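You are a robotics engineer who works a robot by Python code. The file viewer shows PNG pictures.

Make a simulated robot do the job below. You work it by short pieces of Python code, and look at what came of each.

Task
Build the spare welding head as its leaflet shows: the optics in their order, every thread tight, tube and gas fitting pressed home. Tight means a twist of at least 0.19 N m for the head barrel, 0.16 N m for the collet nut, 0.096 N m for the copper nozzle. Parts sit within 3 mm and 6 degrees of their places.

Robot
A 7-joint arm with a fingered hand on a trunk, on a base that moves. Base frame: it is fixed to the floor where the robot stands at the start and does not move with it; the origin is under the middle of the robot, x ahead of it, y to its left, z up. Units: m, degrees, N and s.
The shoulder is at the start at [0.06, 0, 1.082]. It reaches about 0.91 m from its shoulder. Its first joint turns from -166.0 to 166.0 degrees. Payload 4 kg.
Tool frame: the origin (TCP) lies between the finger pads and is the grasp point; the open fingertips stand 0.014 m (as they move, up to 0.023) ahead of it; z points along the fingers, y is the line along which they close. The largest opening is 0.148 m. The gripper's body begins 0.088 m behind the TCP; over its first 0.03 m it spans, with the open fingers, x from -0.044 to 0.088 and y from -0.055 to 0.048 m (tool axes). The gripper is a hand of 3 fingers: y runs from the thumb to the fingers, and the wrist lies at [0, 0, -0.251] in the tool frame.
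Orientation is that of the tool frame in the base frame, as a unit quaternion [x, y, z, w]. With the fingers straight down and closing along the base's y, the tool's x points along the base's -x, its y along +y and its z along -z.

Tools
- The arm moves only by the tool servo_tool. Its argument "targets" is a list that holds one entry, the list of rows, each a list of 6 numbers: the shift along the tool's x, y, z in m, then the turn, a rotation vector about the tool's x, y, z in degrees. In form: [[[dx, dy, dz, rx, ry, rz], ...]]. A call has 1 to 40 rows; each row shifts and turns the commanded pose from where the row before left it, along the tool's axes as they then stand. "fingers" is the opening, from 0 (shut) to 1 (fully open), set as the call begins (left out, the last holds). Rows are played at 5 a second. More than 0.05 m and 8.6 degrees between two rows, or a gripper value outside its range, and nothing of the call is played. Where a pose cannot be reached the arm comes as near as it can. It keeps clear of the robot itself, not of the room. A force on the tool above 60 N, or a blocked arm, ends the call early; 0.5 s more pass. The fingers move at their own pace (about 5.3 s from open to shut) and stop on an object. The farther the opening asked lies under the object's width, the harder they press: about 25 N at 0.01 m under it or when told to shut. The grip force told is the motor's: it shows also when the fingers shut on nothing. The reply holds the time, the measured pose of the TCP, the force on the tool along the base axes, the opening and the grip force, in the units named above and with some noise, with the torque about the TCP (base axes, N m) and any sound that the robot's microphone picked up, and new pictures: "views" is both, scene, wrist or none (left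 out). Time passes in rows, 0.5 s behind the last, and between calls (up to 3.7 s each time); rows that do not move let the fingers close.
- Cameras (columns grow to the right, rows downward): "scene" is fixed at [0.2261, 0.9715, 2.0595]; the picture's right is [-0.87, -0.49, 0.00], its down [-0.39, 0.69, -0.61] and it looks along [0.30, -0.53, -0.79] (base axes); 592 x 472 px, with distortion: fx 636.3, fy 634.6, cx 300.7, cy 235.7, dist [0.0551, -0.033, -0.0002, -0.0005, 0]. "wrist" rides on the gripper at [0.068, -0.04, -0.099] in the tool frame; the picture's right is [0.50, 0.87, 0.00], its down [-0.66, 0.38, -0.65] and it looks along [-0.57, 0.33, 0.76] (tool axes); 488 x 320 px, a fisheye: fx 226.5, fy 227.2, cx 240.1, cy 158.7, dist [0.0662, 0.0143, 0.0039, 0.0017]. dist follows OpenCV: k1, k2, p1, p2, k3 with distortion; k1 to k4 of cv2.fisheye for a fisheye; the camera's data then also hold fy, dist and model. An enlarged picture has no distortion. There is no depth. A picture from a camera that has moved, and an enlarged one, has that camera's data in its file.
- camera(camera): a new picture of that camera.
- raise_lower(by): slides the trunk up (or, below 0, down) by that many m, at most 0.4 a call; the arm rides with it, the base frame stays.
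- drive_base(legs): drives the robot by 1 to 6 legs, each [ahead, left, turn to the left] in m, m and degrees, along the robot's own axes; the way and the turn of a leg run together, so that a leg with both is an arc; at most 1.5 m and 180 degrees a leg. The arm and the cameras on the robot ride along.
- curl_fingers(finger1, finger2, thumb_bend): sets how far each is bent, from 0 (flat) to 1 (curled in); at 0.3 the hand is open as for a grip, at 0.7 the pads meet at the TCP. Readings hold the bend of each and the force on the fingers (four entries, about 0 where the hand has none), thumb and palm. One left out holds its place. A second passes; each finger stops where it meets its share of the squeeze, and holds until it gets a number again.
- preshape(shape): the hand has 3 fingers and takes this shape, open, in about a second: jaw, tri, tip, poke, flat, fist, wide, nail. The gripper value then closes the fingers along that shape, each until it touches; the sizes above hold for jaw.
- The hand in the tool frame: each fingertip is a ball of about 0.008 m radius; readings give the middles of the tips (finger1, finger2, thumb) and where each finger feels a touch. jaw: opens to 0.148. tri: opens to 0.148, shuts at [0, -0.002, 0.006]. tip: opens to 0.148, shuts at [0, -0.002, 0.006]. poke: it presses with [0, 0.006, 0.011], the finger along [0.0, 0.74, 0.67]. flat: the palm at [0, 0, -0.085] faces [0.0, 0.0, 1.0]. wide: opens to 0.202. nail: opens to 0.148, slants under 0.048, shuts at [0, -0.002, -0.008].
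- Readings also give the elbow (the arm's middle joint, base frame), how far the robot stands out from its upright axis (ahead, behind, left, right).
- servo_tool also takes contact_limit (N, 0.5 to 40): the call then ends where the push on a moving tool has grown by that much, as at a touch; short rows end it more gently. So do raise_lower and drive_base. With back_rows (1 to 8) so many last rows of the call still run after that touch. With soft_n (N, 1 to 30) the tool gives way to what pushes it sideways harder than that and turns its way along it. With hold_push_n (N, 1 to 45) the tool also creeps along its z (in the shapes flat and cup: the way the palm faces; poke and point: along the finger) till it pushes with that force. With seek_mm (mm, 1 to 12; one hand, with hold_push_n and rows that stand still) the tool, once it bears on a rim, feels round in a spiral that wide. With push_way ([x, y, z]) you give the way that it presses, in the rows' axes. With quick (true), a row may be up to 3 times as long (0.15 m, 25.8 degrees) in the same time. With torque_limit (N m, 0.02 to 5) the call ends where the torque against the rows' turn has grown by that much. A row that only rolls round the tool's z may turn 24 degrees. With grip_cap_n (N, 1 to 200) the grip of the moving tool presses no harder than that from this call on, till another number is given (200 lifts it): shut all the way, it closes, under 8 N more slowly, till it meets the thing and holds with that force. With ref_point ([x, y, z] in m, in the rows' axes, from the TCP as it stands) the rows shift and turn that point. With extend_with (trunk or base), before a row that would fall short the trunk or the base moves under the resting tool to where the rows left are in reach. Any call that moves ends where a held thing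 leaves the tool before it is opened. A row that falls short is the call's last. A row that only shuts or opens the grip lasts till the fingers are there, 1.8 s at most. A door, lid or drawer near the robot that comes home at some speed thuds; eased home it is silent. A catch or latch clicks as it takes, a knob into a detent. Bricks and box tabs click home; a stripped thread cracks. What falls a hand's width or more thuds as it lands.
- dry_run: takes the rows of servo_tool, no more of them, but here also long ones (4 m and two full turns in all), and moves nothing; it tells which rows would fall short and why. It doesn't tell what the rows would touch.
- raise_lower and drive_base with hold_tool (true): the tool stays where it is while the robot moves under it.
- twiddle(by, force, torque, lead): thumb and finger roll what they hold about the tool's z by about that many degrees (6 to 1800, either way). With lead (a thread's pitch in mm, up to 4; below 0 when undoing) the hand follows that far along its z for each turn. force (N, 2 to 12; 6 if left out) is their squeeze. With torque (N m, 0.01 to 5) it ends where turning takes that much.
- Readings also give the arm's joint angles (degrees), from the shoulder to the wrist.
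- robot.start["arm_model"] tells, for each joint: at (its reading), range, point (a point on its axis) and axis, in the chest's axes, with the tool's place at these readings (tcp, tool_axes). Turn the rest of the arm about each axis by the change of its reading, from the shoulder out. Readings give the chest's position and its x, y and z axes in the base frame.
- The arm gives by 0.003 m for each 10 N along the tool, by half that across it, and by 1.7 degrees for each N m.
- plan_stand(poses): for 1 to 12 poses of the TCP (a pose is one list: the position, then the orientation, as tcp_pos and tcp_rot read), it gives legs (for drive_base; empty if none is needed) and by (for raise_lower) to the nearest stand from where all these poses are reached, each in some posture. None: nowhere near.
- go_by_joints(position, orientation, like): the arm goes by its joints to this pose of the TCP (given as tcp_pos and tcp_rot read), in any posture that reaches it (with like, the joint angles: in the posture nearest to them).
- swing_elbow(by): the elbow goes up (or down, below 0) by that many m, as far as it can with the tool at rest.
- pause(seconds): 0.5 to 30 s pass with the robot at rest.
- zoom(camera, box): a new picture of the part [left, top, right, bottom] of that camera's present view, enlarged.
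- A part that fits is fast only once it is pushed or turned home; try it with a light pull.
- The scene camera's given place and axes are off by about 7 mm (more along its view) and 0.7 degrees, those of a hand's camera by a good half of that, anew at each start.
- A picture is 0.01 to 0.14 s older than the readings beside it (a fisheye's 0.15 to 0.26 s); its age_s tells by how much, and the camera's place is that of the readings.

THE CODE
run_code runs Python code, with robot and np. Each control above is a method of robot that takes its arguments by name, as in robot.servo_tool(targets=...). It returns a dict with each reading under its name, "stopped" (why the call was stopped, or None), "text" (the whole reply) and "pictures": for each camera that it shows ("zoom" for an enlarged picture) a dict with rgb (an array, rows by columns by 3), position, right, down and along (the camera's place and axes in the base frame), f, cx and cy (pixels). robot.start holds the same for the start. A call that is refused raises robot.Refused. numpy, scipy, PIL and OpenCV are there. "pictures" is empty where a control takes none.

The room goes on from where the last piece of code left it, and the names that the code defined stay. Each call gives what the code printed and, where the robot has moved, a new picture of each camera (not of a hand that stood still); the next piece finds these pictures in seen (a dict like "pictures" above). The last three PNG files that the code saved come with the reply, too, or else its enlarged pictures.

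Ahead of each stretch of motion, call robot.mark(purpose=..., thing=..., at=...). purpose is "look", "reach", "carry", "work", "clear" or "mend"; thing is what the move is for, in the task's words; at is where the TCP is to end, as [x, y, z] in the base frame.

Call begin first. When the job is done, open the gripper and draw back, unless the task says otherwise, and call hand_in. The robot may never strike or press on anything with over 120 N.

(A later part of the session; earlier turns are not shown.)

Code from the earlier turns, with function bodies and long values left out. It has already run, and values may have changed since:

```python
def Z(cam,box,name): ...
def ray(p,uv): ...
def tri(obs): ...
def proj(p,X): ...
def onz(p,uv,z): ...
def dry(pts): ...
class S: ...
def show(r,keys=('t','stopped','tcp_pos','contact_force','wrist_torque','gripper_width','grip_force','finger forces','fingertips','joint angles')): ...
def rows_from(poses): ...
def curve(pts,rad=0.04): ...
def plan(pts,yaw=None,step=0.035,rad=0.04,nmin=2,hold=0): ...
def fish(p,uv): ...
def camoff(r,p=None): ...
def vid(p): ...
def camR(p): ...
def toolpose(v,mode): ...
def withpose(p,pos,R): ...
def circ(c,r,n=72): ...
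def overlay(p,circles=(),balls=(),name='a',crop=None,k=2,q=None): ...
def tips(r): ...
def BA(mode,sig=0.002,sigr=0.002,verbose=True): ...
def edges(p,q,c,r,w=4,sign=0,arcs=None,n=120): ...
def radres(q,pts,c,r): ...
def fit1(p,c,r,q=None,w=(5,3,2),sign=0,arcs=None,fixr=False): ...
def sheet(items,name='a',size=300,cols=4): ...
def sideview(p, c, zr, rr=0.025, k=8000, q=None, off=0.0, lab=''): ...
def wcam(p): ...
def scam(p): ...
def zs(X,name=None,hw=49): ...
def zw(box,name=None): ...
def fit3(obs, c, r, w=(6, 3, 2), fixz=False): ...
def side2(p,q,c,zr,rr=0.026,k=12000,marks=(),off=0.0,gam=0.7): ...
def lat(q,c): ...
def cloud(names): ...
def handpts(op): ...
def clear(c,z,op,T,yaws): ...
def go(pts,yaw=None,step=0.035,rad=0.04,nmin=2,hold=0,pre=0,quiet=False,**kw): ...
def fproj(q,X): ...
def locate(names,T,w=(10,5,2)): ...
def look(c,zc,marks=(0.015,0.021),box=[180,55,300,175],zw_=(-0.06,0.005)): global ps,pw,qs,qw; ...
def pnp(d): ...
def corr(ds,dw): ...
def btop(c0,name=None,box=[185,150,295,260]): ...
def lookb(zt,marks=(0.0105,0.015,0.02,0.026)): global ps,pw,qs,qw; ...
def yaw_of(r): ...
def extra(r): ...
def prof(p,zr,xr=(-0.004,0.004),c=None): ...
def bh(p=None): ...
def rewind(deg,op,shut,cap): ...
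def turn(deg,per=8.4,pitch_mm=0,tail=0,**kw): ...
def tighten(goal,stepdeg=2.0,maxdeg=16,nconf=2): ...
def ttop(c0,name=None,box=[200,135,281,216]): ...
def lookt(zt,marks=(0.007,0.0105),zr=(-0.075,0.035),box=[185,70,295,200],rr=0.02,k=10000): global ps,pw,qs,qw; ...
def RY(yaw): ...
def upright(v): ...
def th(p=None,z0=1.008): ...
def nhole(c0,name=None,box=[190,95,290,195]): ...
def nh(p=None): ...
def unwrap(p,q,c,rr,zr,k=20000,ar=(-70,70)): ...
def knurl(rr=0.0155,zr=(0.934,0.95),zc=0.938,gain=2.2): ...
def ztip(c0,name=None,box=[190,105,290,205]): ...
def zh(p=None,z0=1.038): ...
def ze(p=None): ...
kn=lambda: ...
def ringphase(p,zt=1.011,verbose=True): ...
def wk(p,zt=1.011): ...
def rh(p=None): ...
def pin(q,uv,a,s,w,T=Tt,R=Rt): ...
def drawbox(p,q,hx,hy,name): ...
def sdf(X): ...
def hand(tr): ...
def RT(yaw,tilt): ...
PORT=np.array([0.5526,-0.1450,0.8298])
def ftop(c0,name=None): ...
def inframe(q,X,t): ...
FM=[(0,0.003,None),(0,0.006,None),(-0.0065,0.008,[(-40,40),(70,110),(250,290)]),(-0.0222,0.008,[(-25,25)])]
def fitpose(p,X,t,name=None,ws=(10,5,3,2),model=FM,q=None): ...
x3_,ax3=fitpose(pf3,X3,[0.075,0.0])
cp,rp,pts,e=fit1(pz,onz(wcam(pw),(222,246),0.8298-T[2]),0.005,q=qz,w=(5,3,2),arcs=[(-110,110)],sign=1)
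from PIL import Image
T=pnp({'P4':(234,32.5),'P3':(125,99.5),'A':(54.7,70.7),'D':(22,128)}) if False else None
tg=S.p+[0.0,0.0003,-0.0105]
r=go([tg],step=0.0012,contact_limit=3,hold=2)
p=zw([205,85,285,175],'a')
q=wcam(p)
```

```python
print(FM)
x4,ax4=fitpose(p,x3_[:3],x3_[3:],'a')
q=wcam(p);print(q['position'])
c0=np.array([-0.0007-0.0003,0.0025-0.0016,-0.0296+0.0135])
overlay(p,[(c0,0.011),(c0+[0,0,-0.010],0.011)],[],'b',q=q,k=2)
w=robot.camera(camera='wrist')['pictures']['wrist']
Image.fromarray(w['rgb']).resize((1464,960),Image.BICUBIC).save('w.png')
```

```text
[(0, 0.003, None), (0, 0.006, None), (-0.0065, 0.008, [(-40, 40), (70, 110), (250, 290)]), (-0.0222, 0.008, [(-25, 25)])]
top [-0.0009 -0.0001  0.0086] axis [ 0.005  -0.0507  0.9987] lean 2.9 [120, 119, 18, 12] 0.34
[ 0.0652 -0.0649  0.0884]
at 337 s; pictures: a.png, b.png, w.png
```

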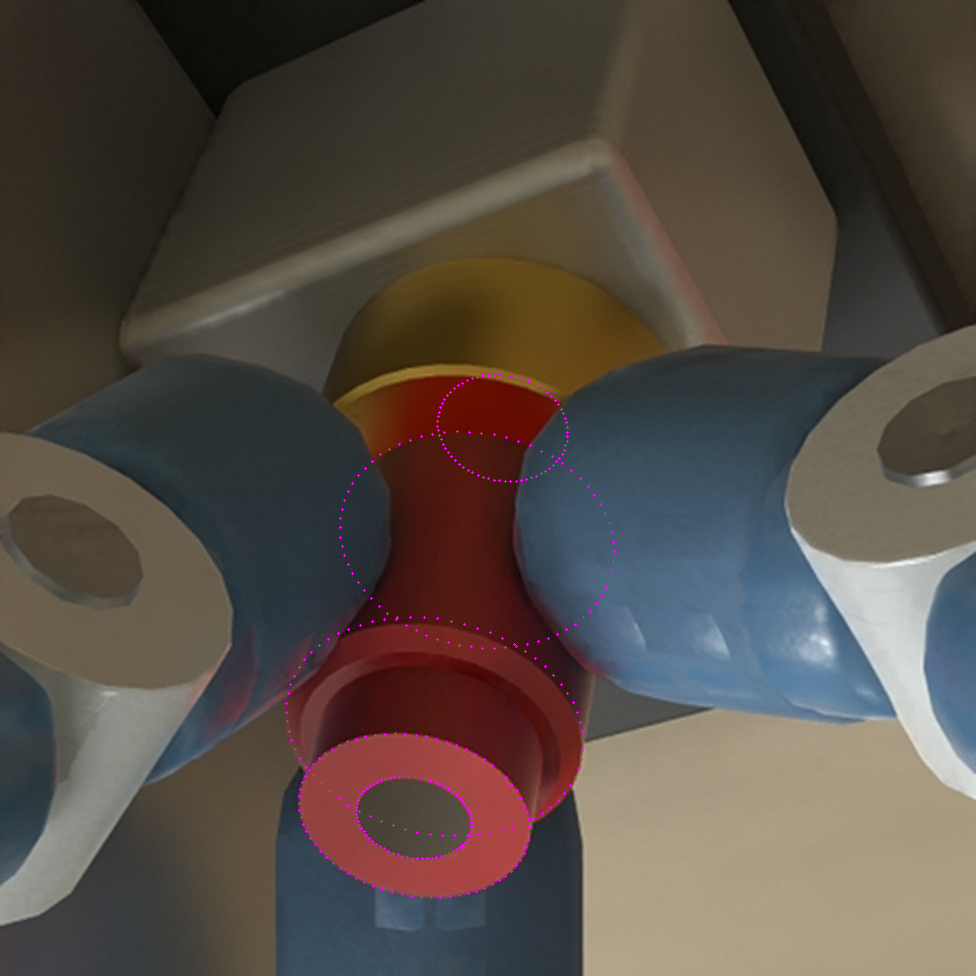

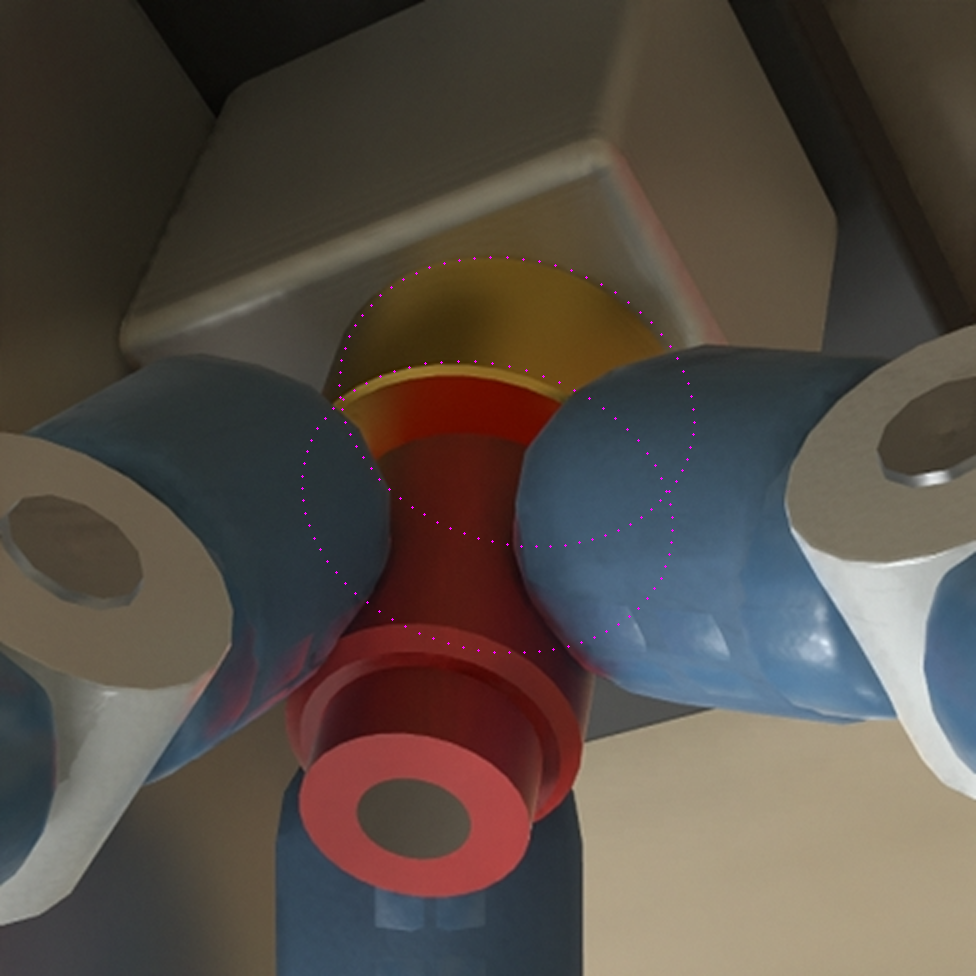

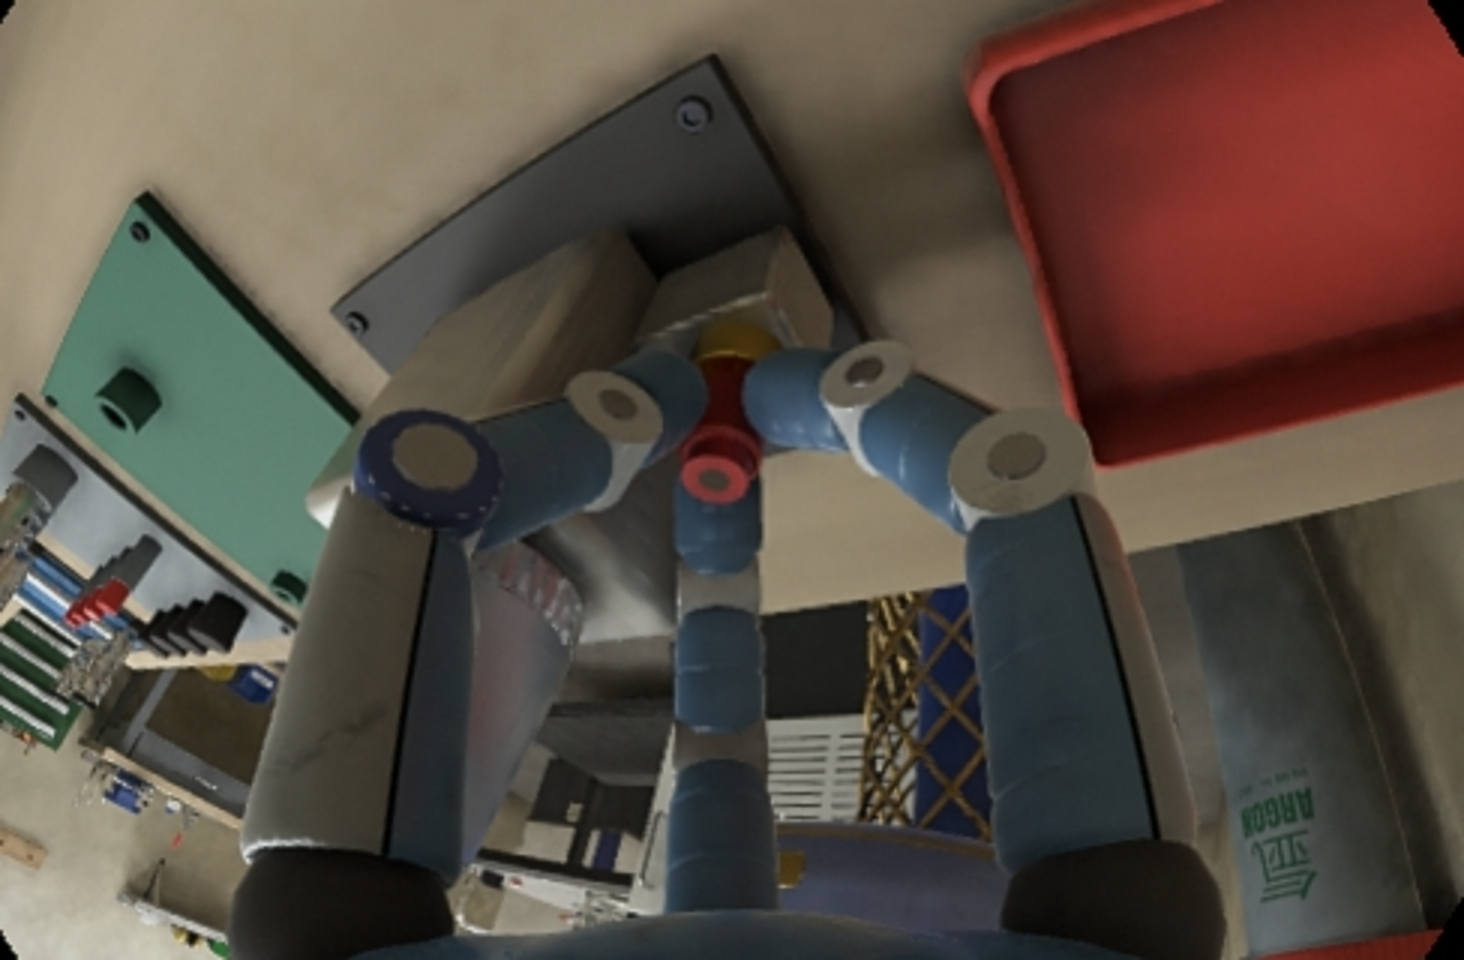

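```python
tg=S.p+[-0.0002,0,-0.0055]
robot.mark(purpose='work',thing='gas fitting',at=[float(v) for v in tg])
r=go([tg],step=0.001,contact_limit=12,hold=3,grip_cap_n=13,fingers=0)
print(r['touch'])
p=zw([205,85,285,175],'a');q=wcam(p)
x5,ax5=fitpose(p,x4[:3],x4[3:])
overlay(p,[(c0,0.011),(c0+[0,0,-0.010],0.011)],[],'b',q=q,k=2)
ps=zs(PORT+[0,0,0.02],'c',hw=35)
```

```text
{'t': 339.9, 'stopped': None, 'tcp_pos': [0.5529, -0.148, 0.8463], 'contact_force': [0.8, -0.4, 12.0], 'wrist_torque': [-0.09, 0.03, 0.03], 'gripper_width': 0.0113, 'grip_force': 12.8, 'finger forces': [23.3, 13.4, 0.0, 0.0, 15.0, 0.0], 'fingertips': [[0.0112, 0.0069, 0.0048], [-0.0127, 0.007, 0.005], [-0.0002, -0.0126, 0.006]], 'joint angles': [-1.5, 53.3, -37.3, 86.8, 48.2, 62.5, 99.6]}
  yaw,tilt [116.857   -0.9513  13.1651]  cmd [ 0.5536 -0.1474  0.8422]
  > mean force: [0.71, -0.47, 11.95]
[[0.0072, 0.0051, 0.0091], [-0.0081, 0.0052, 0.0054], [0.0005, -0.0064, 0.0048]]
top [-0.0009  0.0002  0.0093] axis [-0.0083 -0.0553  0.9984] lean 3.2 [119, 118, 23, 12] 0.32
at 340 s; pictures: scene, wrist, a.png, b.png, c.png
```

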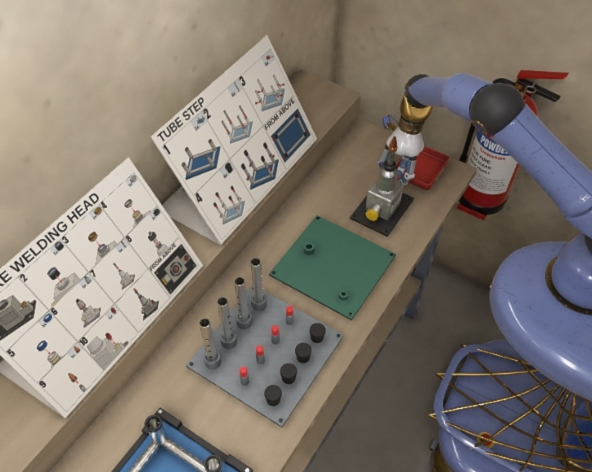

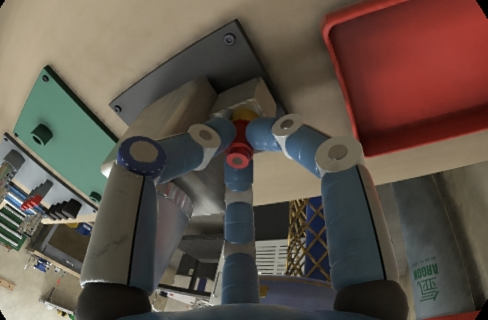

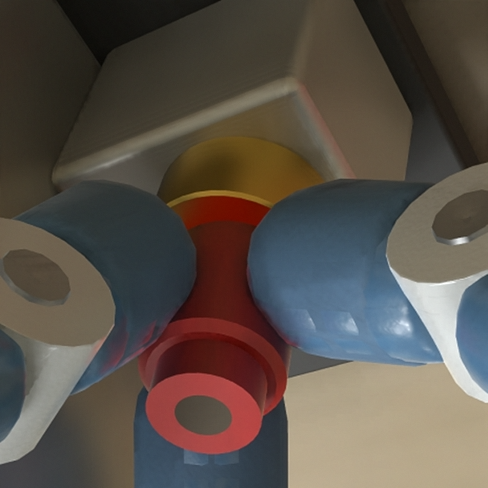

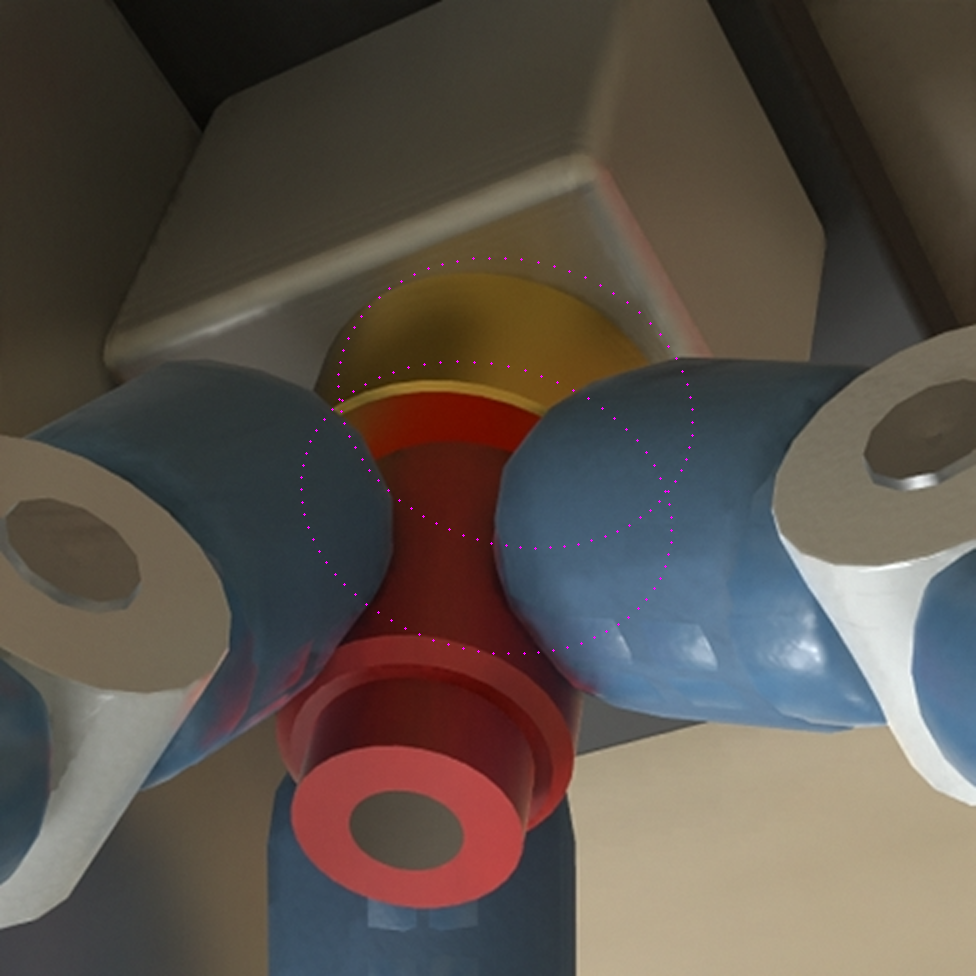

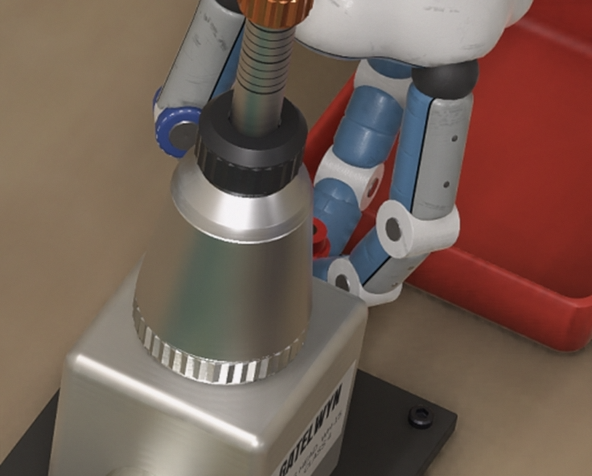

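```python
tg=np.array([0.5536,-0.1474,0.8505])
robot.mark(purpose='reach',thing='gas fitting',at=[float(v) for v in tg])
r=go([tg],step=0.0014,hold=1,fingers=0.11)
print(r.get('touch'))
p=zw([205,85,285,175]);q=wcam(p)
x5,ax5=fitpose(p,x4[:3]+[0,0,-0.003],x4[3:],'a',ws=(20,10,5,3,2))
overlay(p,[(c0+[0,0,-0.002],0.011),(c0+[0,0,-0.012],0.011)],[],'b',q=q,k=2)
ps=zs(PORT+[0,0,0.02],'c',hw=35)
```

```text
{'t': 343.5, 'stopped': None, 'tcp_pos': [0.5519, -0.1442, 0.8494], 'contact_force': [-0.3, -0.1, -0.4], 'wrist_torque': [0.0, 0.01, 0.0], 'gripper_width': 0.0163, 'grip_force': 0.0, 'finger forces': [0.6, 0.5, 0.0, 0.0, 0.1, 0.0], 'fingertips': [[0.013, 0.0085, 0.0059], [-0.014, 0.0089, 0.0067], [0.0002, -0.0156, 0.0062]], 'joint angles': [-1.8, 52.7, -37.4, 87.1, 47.9, 62.6, 99.9]}
  yaw,tilt [116.9541  -0.9406  13.1727]  cmd [ 0.5536 -0.1474  0.8505]
[[0.007, 0.0043, 0.0061], [-0.0086, 0.0052, 0.0045], None]
top [ 0.0025 -0.0034  0.0092] axis [ 0.1616 -0.2018  0.966 ] lean 15.0 [5, 63, 5, 15] 0.53
at 344 s; pictures: scene, wrist, a.png, b.png, c.png
```

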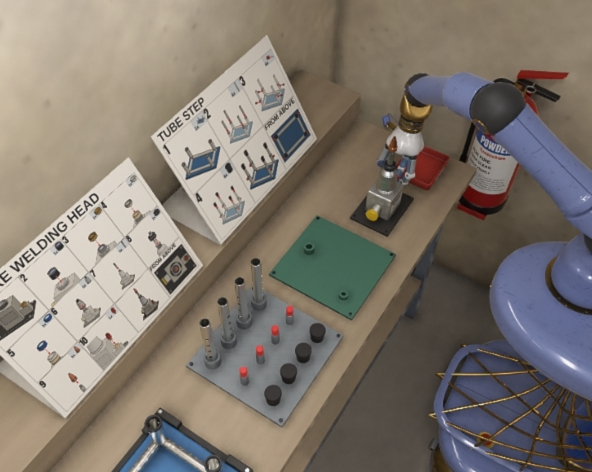

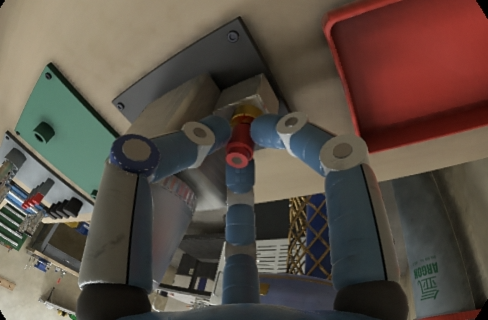

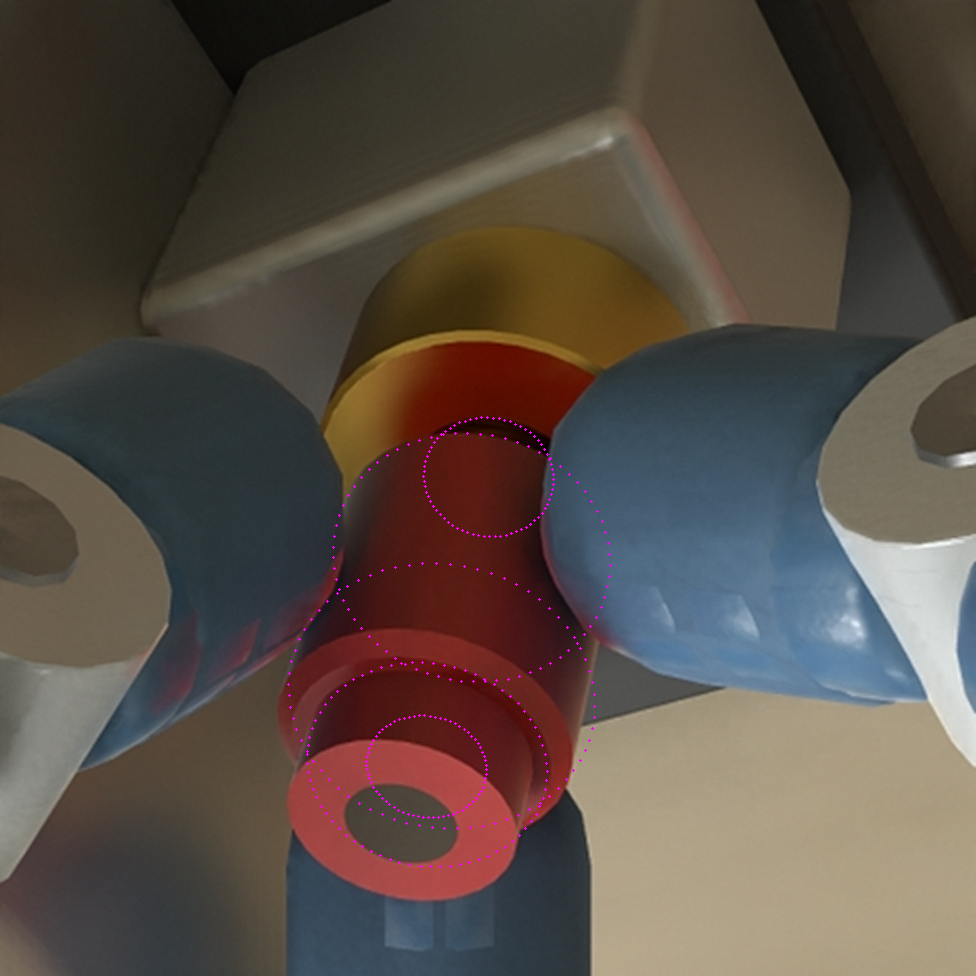

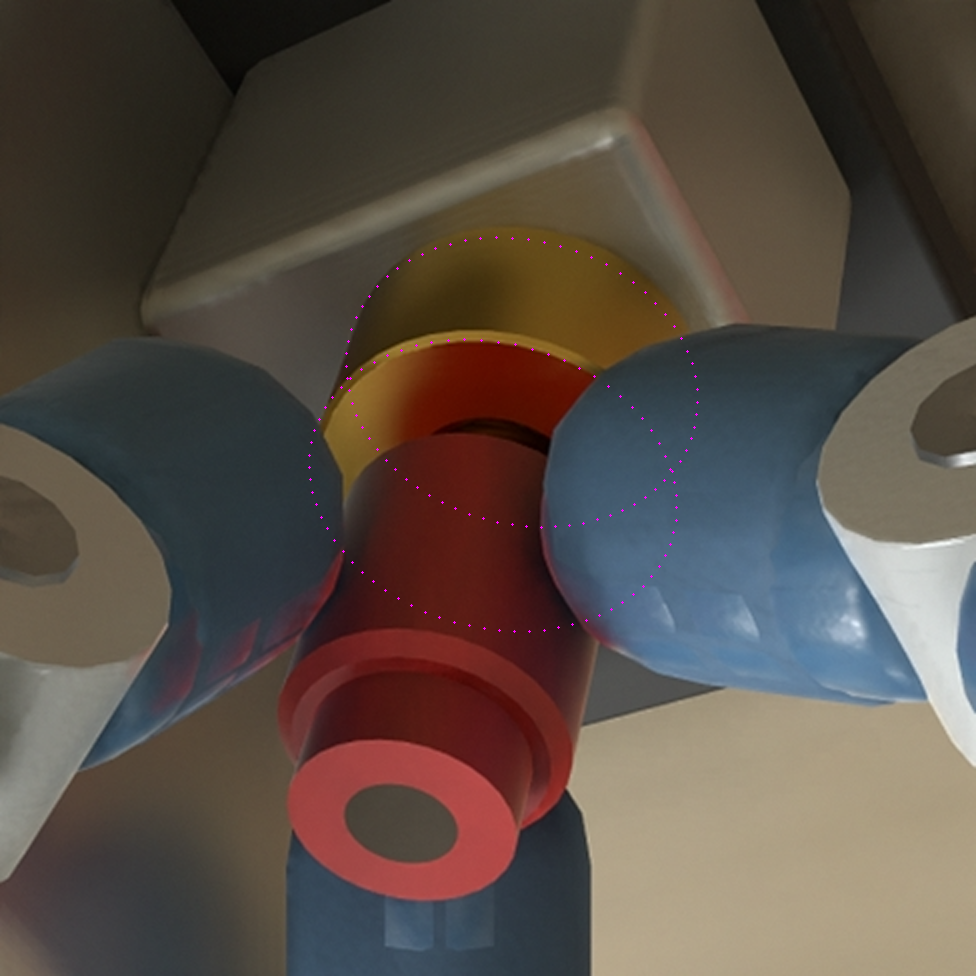

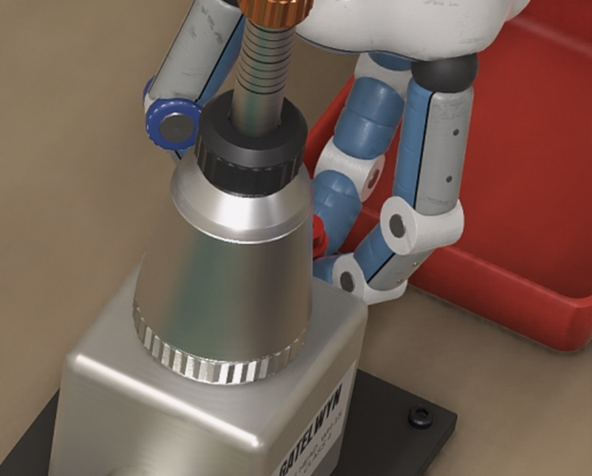

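```python
tg=np.array([0.5536,-0.1480,0.8508])
r=go([tg],nmin=2,hold=1,fingers=0.14)
print(r.get('touch'))
p=zw([205,85,285,175]);q=wcam(p)
overlay(p,[(c0+[0,0.0006,-0.003],0.011),(c0+[0,0.0006,-0.013],0.011)],[],'b',q=q,k=2)
X,_=ftop(np.array([-0.001,0.001,0.005]))
x5,ax5=fitpose(p,X,[0,0],'a')
ps=zs(PORT+[0,0,0.02],'c',hw=35)
```

```text
{'t': 344.8, 'stopped': None, 'tcp_pos': [0.5528, -0.1458, 0.8506], 'contact_force': [0.8, -0.2, 0.2], 'wrist_torque': [0.0, 0.0, 0.0], 'gripper_width': 0.0207, 'grip_force': 0.0, 'finger forces': [0.0, 0.2, 0.0, 0.0, 0.0, 0.0], 'fingertips': [[0.0158, 0.008, 0.0059], [-0.0158, 0.0104, 0.0052], [-0.0002, -0.0176, 0.0055]], 'joint angles': [-1.6, 52.8, -37.4, 87.0, 47.9, 62.7, 99.8]}
  yaw,tilt [116.9541  -0.9406  13.1727]  cmd [ 0.5536 -0.148   0.8508]
None
fit top [-0.0016  0.0022  0.005 ] 2.998 120 0.0 by size [-0.0014  0.002   0.0052]
top [-0.0009  0.0015  0.0058] axis [ 0.0037 -0.003   1.    ] lean 0.3 [120, 118, 23, 17] 0.35
at 345 s; pictures: scene, wrist, b.png, a.png, c.png
```

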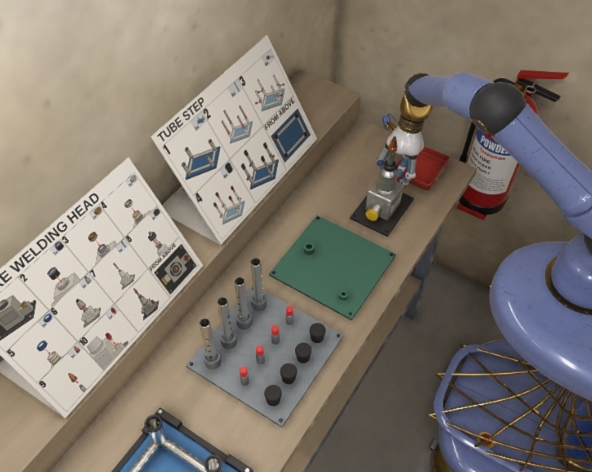

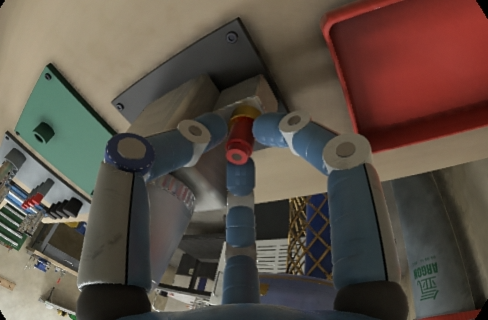

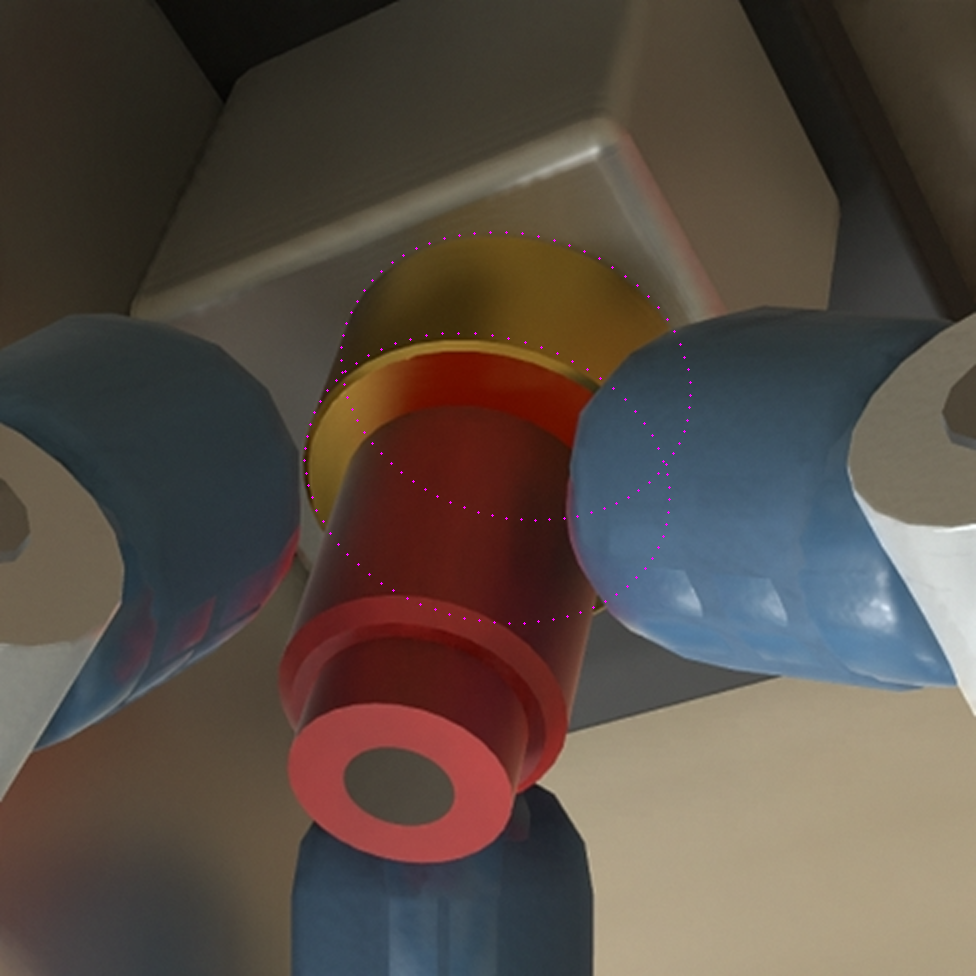

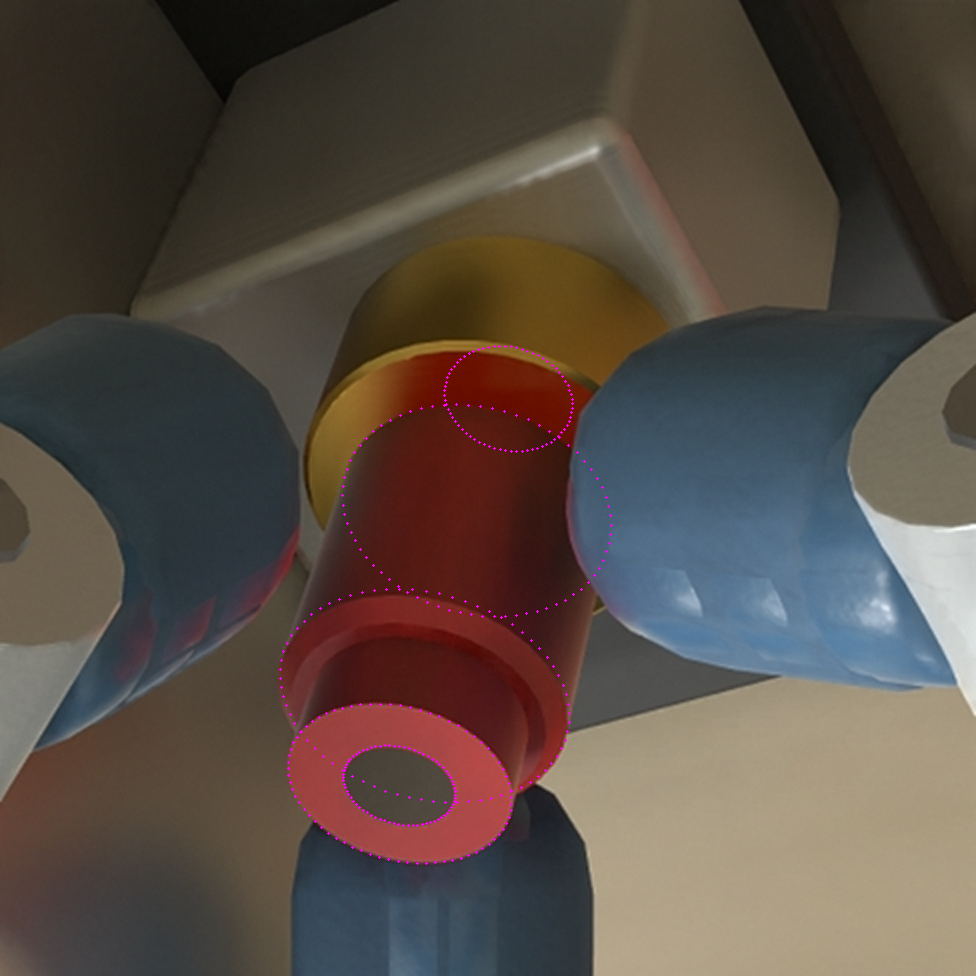

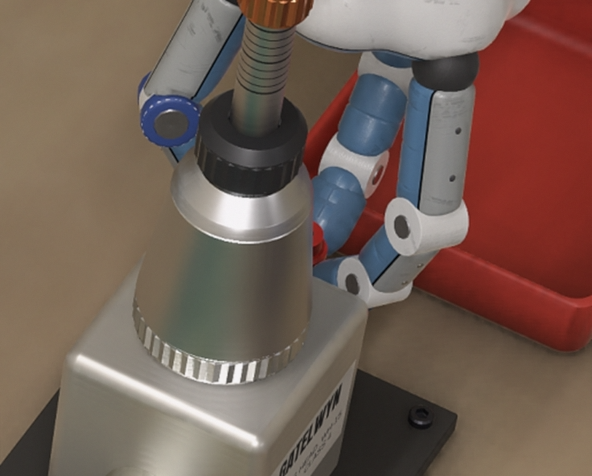

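```python
tg=np.array([0.5536,-0.1472,0.8522])
robot.mark(purpose='reach',thing='gas fitting',at=[float(v) for v in tg])
r=go([tg],nmin=1,hold=4,fingers=0,grip_cap_n=15)
print(r.get('touch'))
def meas(name='a',X=None):
    global x5,ax5,cp
    p=zw([205,85,285,175]);q=wcam(p)
    X,_=ftop(np.array([-0.001,0.001,0.005]))
    x5,ax5=fitpose(p,X,[0,0],name)
    return p
p=meas();q=wcam(p)
overlay(p,[(c0+[0,0.0,-0.0042],0.011),(c0+[0,0.0,-0.0142],0.011)],[],'b',q=q,k=2)
```

```text
{'t': 346.1, 'stopped': None, 'tcp_pos': [0.5524, -0.1454, 0.8501], 'contact_force': [-1.1, -1.1, -0.1], 'wrist_torque': [-0.05, 0.03, -0.02], 'gripper_width': 0.0127, 'grip_force': 10.3, 'finger forces': [10.2, 9.0, 0.0, 0.0, 8.4, 0.0], 'fingertips': [[0.0123, 0.0077, 0.0058], [-0.0122, 0.0078, 0.0053], [0.0005, -0.0122, 0.005]], 'joint angles': [-1.8, 52.6, -37.5, 87.0, 47.8, 62.7, 100.1]}
  yaw,tilt [116.8418  -0.8322  12.971 ]  cmd [ 0.5536 -0.1472  0.8522]
  > mean force: [-0.21, -0.77, -0.26]
[[0.0071, 0.0046, 0.0075], [-0.0077, 0.005, 0.0048], [0.0003, -0.0064, 0.0043]]
fit top [-0.0005  0.0006  0.005 ] 3.019 120 0.32 by size [ 0.0002 -0.0001  0.0058]
top [-0.0003  0.0004  0.0052] axis [ 0.0297 -0.0144  0.9995] lean 1.9 [120, 119, 20, 13] 0.34
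at 346 s; pictures: scene, wrist, a.png, b.png
```

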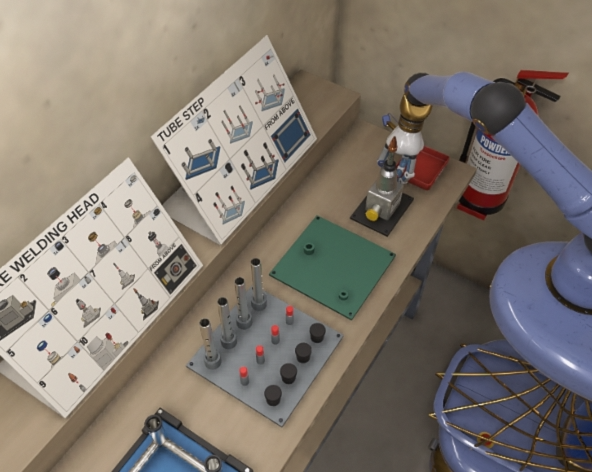

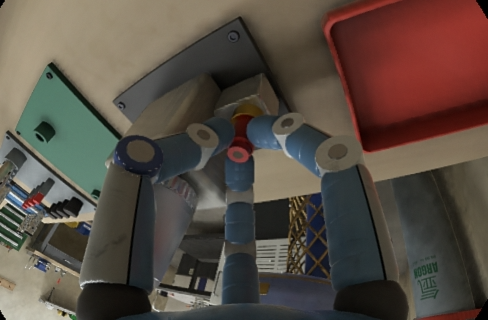

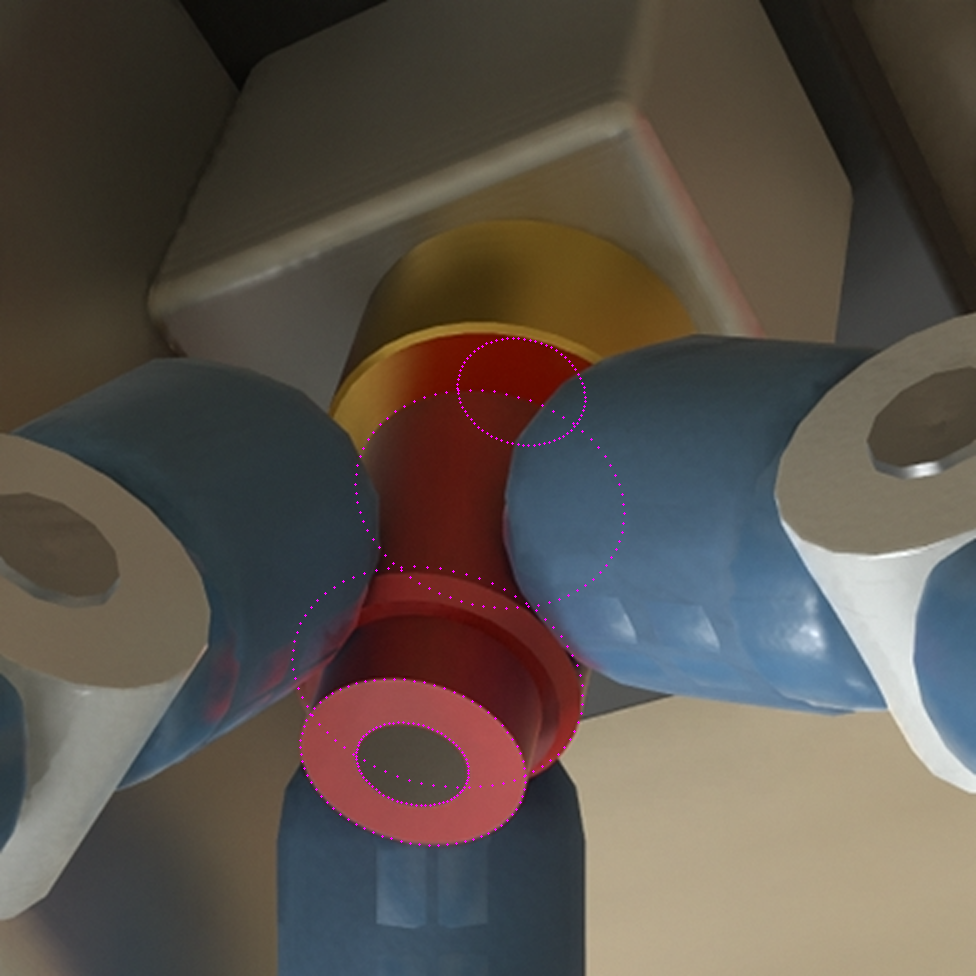

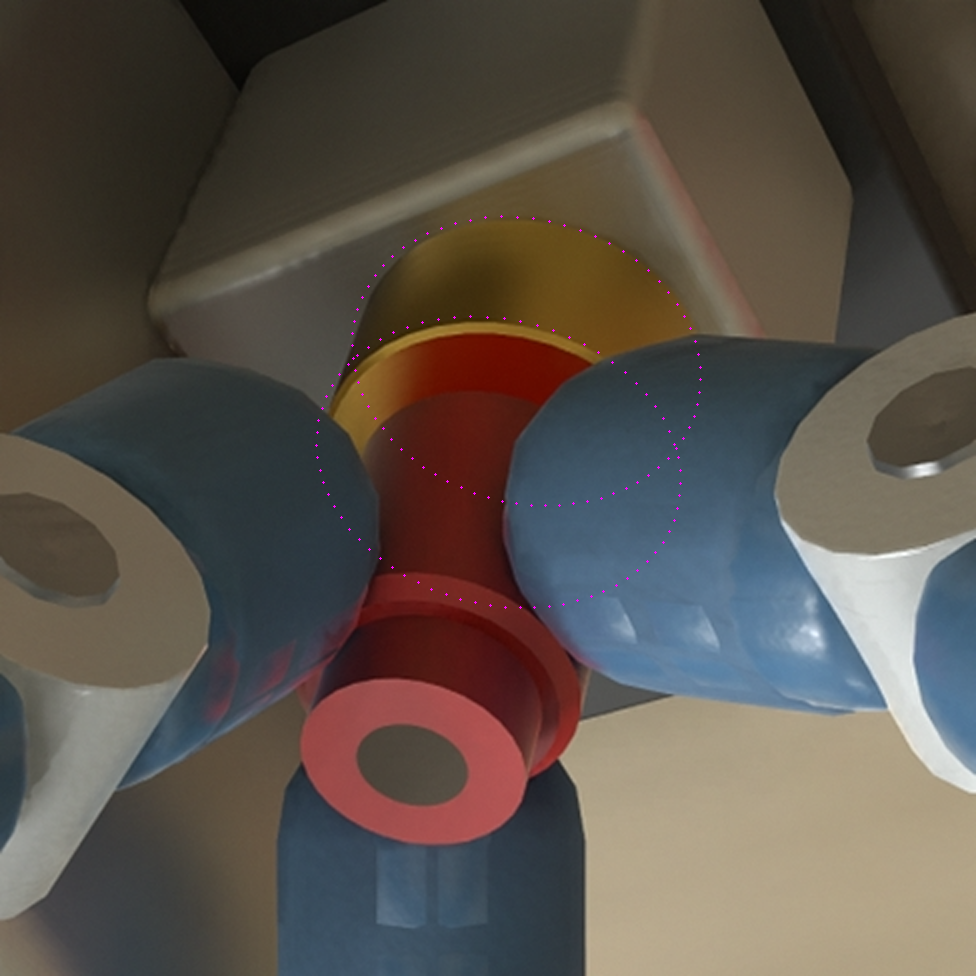

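```python
tg=np.array([0.5535,-0.1473,0.8440])
robot.mark(purpose='work',thing='gas fitting',at=[float(v) for v in tg])
r=go([tg],step=0.0012,contact_limit=17,hold=3)
print(r.get('touch'))
p=meas();q=wcam(p)
overlay(p,[(c0+[0,0.0,-0.002],0.011),(c0+[0,0.0,-0.012],0.011)],[],'b',q=q,k=2)
```

```text
{'t': 348.9, 'stopped': None, 'tcp_pos': [0.5522, -0.1451, 0.848], 'contact_force': [0.5, -0.8, 10.5], 'wrist_torque': [-0.03, -0.05, 0.01], 'gripper_width': 0.0136, 'grip_force': 15.6, 'finger forces': [15.5, 13.9, 0.1, 0.1, 13.6, 0.0], 'fingertips': [[0.0117, 0.0063, 0.0047], [-0.0122, 0.0078, 0.0053], [0.0005, -0.0122, 0.005]], 'joint angles': [-1.6, 52.9, -37.2, 87.1, 48.1, 62.3, 99.7]}
  yaw,tilt [117.0165  -0.9706  13.0056]  cmd [ 0.5535 -0.1473  0.844 ]
  > mean force: [0.29, -0.68, 10.0]
  > heard: snap
[[0.0073, 0.0048, 0.006], [-0.0076, 0.0049, 0.0037], [0.0012, -0.0066, 0.0039]]
fit top [-0.0018  0.0018  0.005 ] 3.024 120 0.0 by size [-0.0011  0.0011  0.0059]
top [-0.0005  0.0005  0.0066] axis [-0.0018 -0.0045  1.    ] lean 0.3 [120, 118, 21, 12] 0.33
at 349 s; pictures: scene, wrist, a.png, b.png
```

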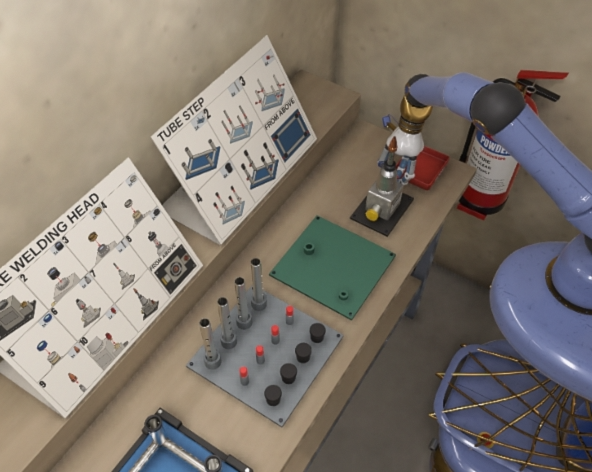

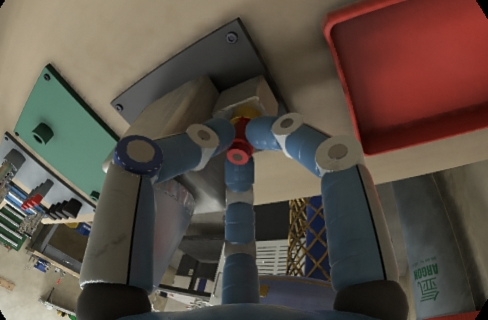

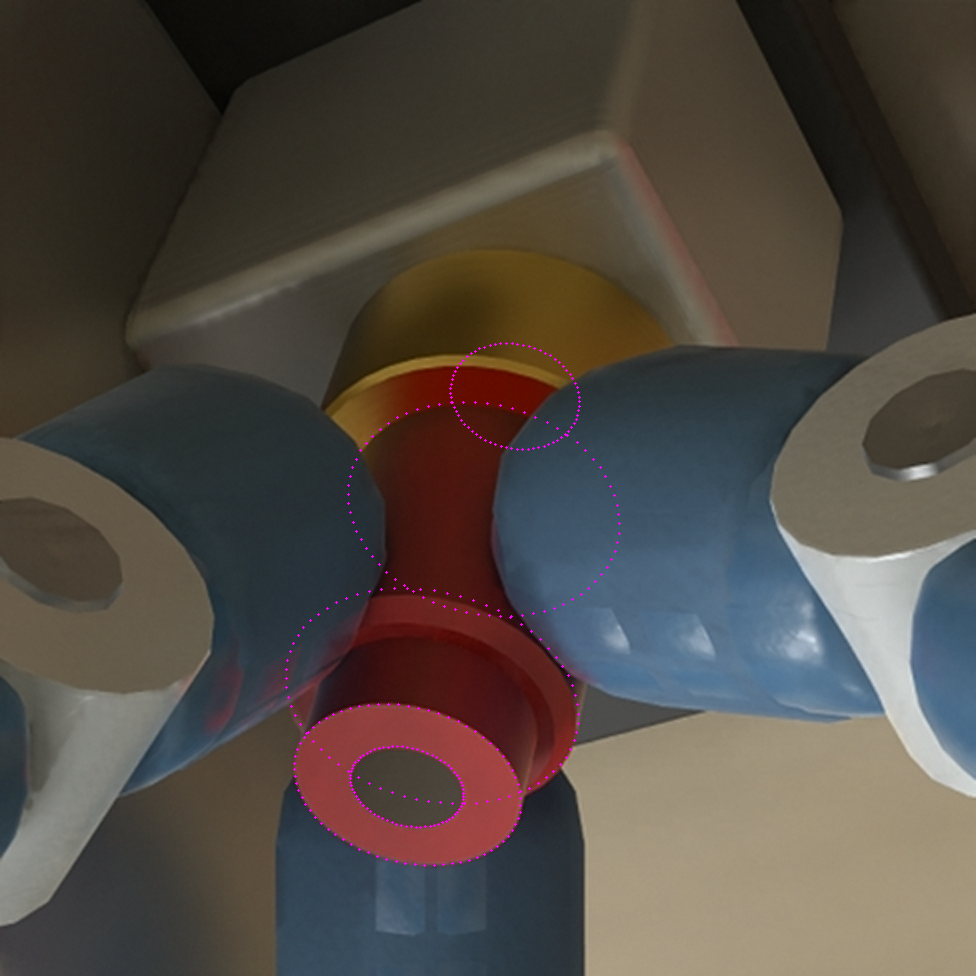

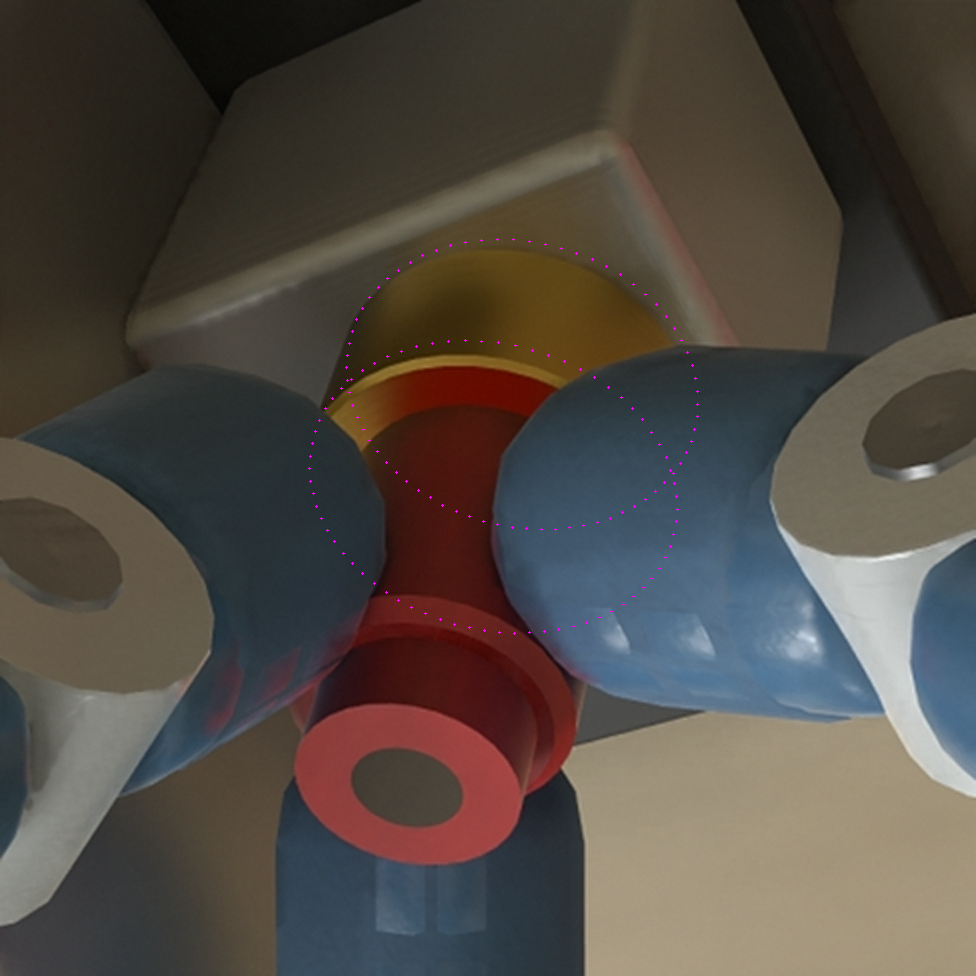

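```python
robot.mark(purpose='work',thing='gas fitting',at=[0.5535,-0.1473,0.8512])
z=0.8498
for i in range(5):
    r=go([np.array([0.5535,-0.1473,z])],step=0.002,nmin=1,hold=3,quiet=True)
    fz=r['mean force'][2] if 'mean force' in r else r['contact_force'][2]
    print(z,fz,r['tcp_pos'])
    if fz<-1.5 or 'heard' in r['text']: break
    z+=float(np.clip((fz+2.0)/2.2*0.001,0.0005,0.001))
p=meas();q=wcam(p)
overlay(p,[(c0+[0,0.0,-0.002],0.011),(c0+[0,0.0,-0.012],0.011)],[],'b',q=q,k=2)
```

```text
> mean force: [-0.42, -0.14, 0.22]
0.8498 0.22 [0.5523, -0.145, 0.8485]
  > mean force: [0.28, -1.11, 0.11]
0.8508 0.11 [0.5523, -0.1449, 0.8488]
  > mean force: [0.48, -2.11, 0.14]
0.8517590909090909 0.14 [0.5522, -0.1447, 0.8488]
  > mean force: [1.7, -0.5, -1.21]
0.8527318181818181 -1.21 [0.5525, -0.1455, 0.8498]
  > mean force: [1.17, -0.22, -0.62]
  > heard: pop
0.853231818181818 -0.62 [0.5519, -0.1465, 0.8542]
fit top [-0.0008 -0.      0.005 ] 2.988 120 0.32 by size [-0.0009  0.      0.0049]
top [-0.0008  0.0001  0.0049] axis [ 0.0003 -0.0285  0.9996] lean 1.6 [120, 119, 19, 13] 0.34
at 355 s; pictures: scene, wrist, a.png, b.png
```

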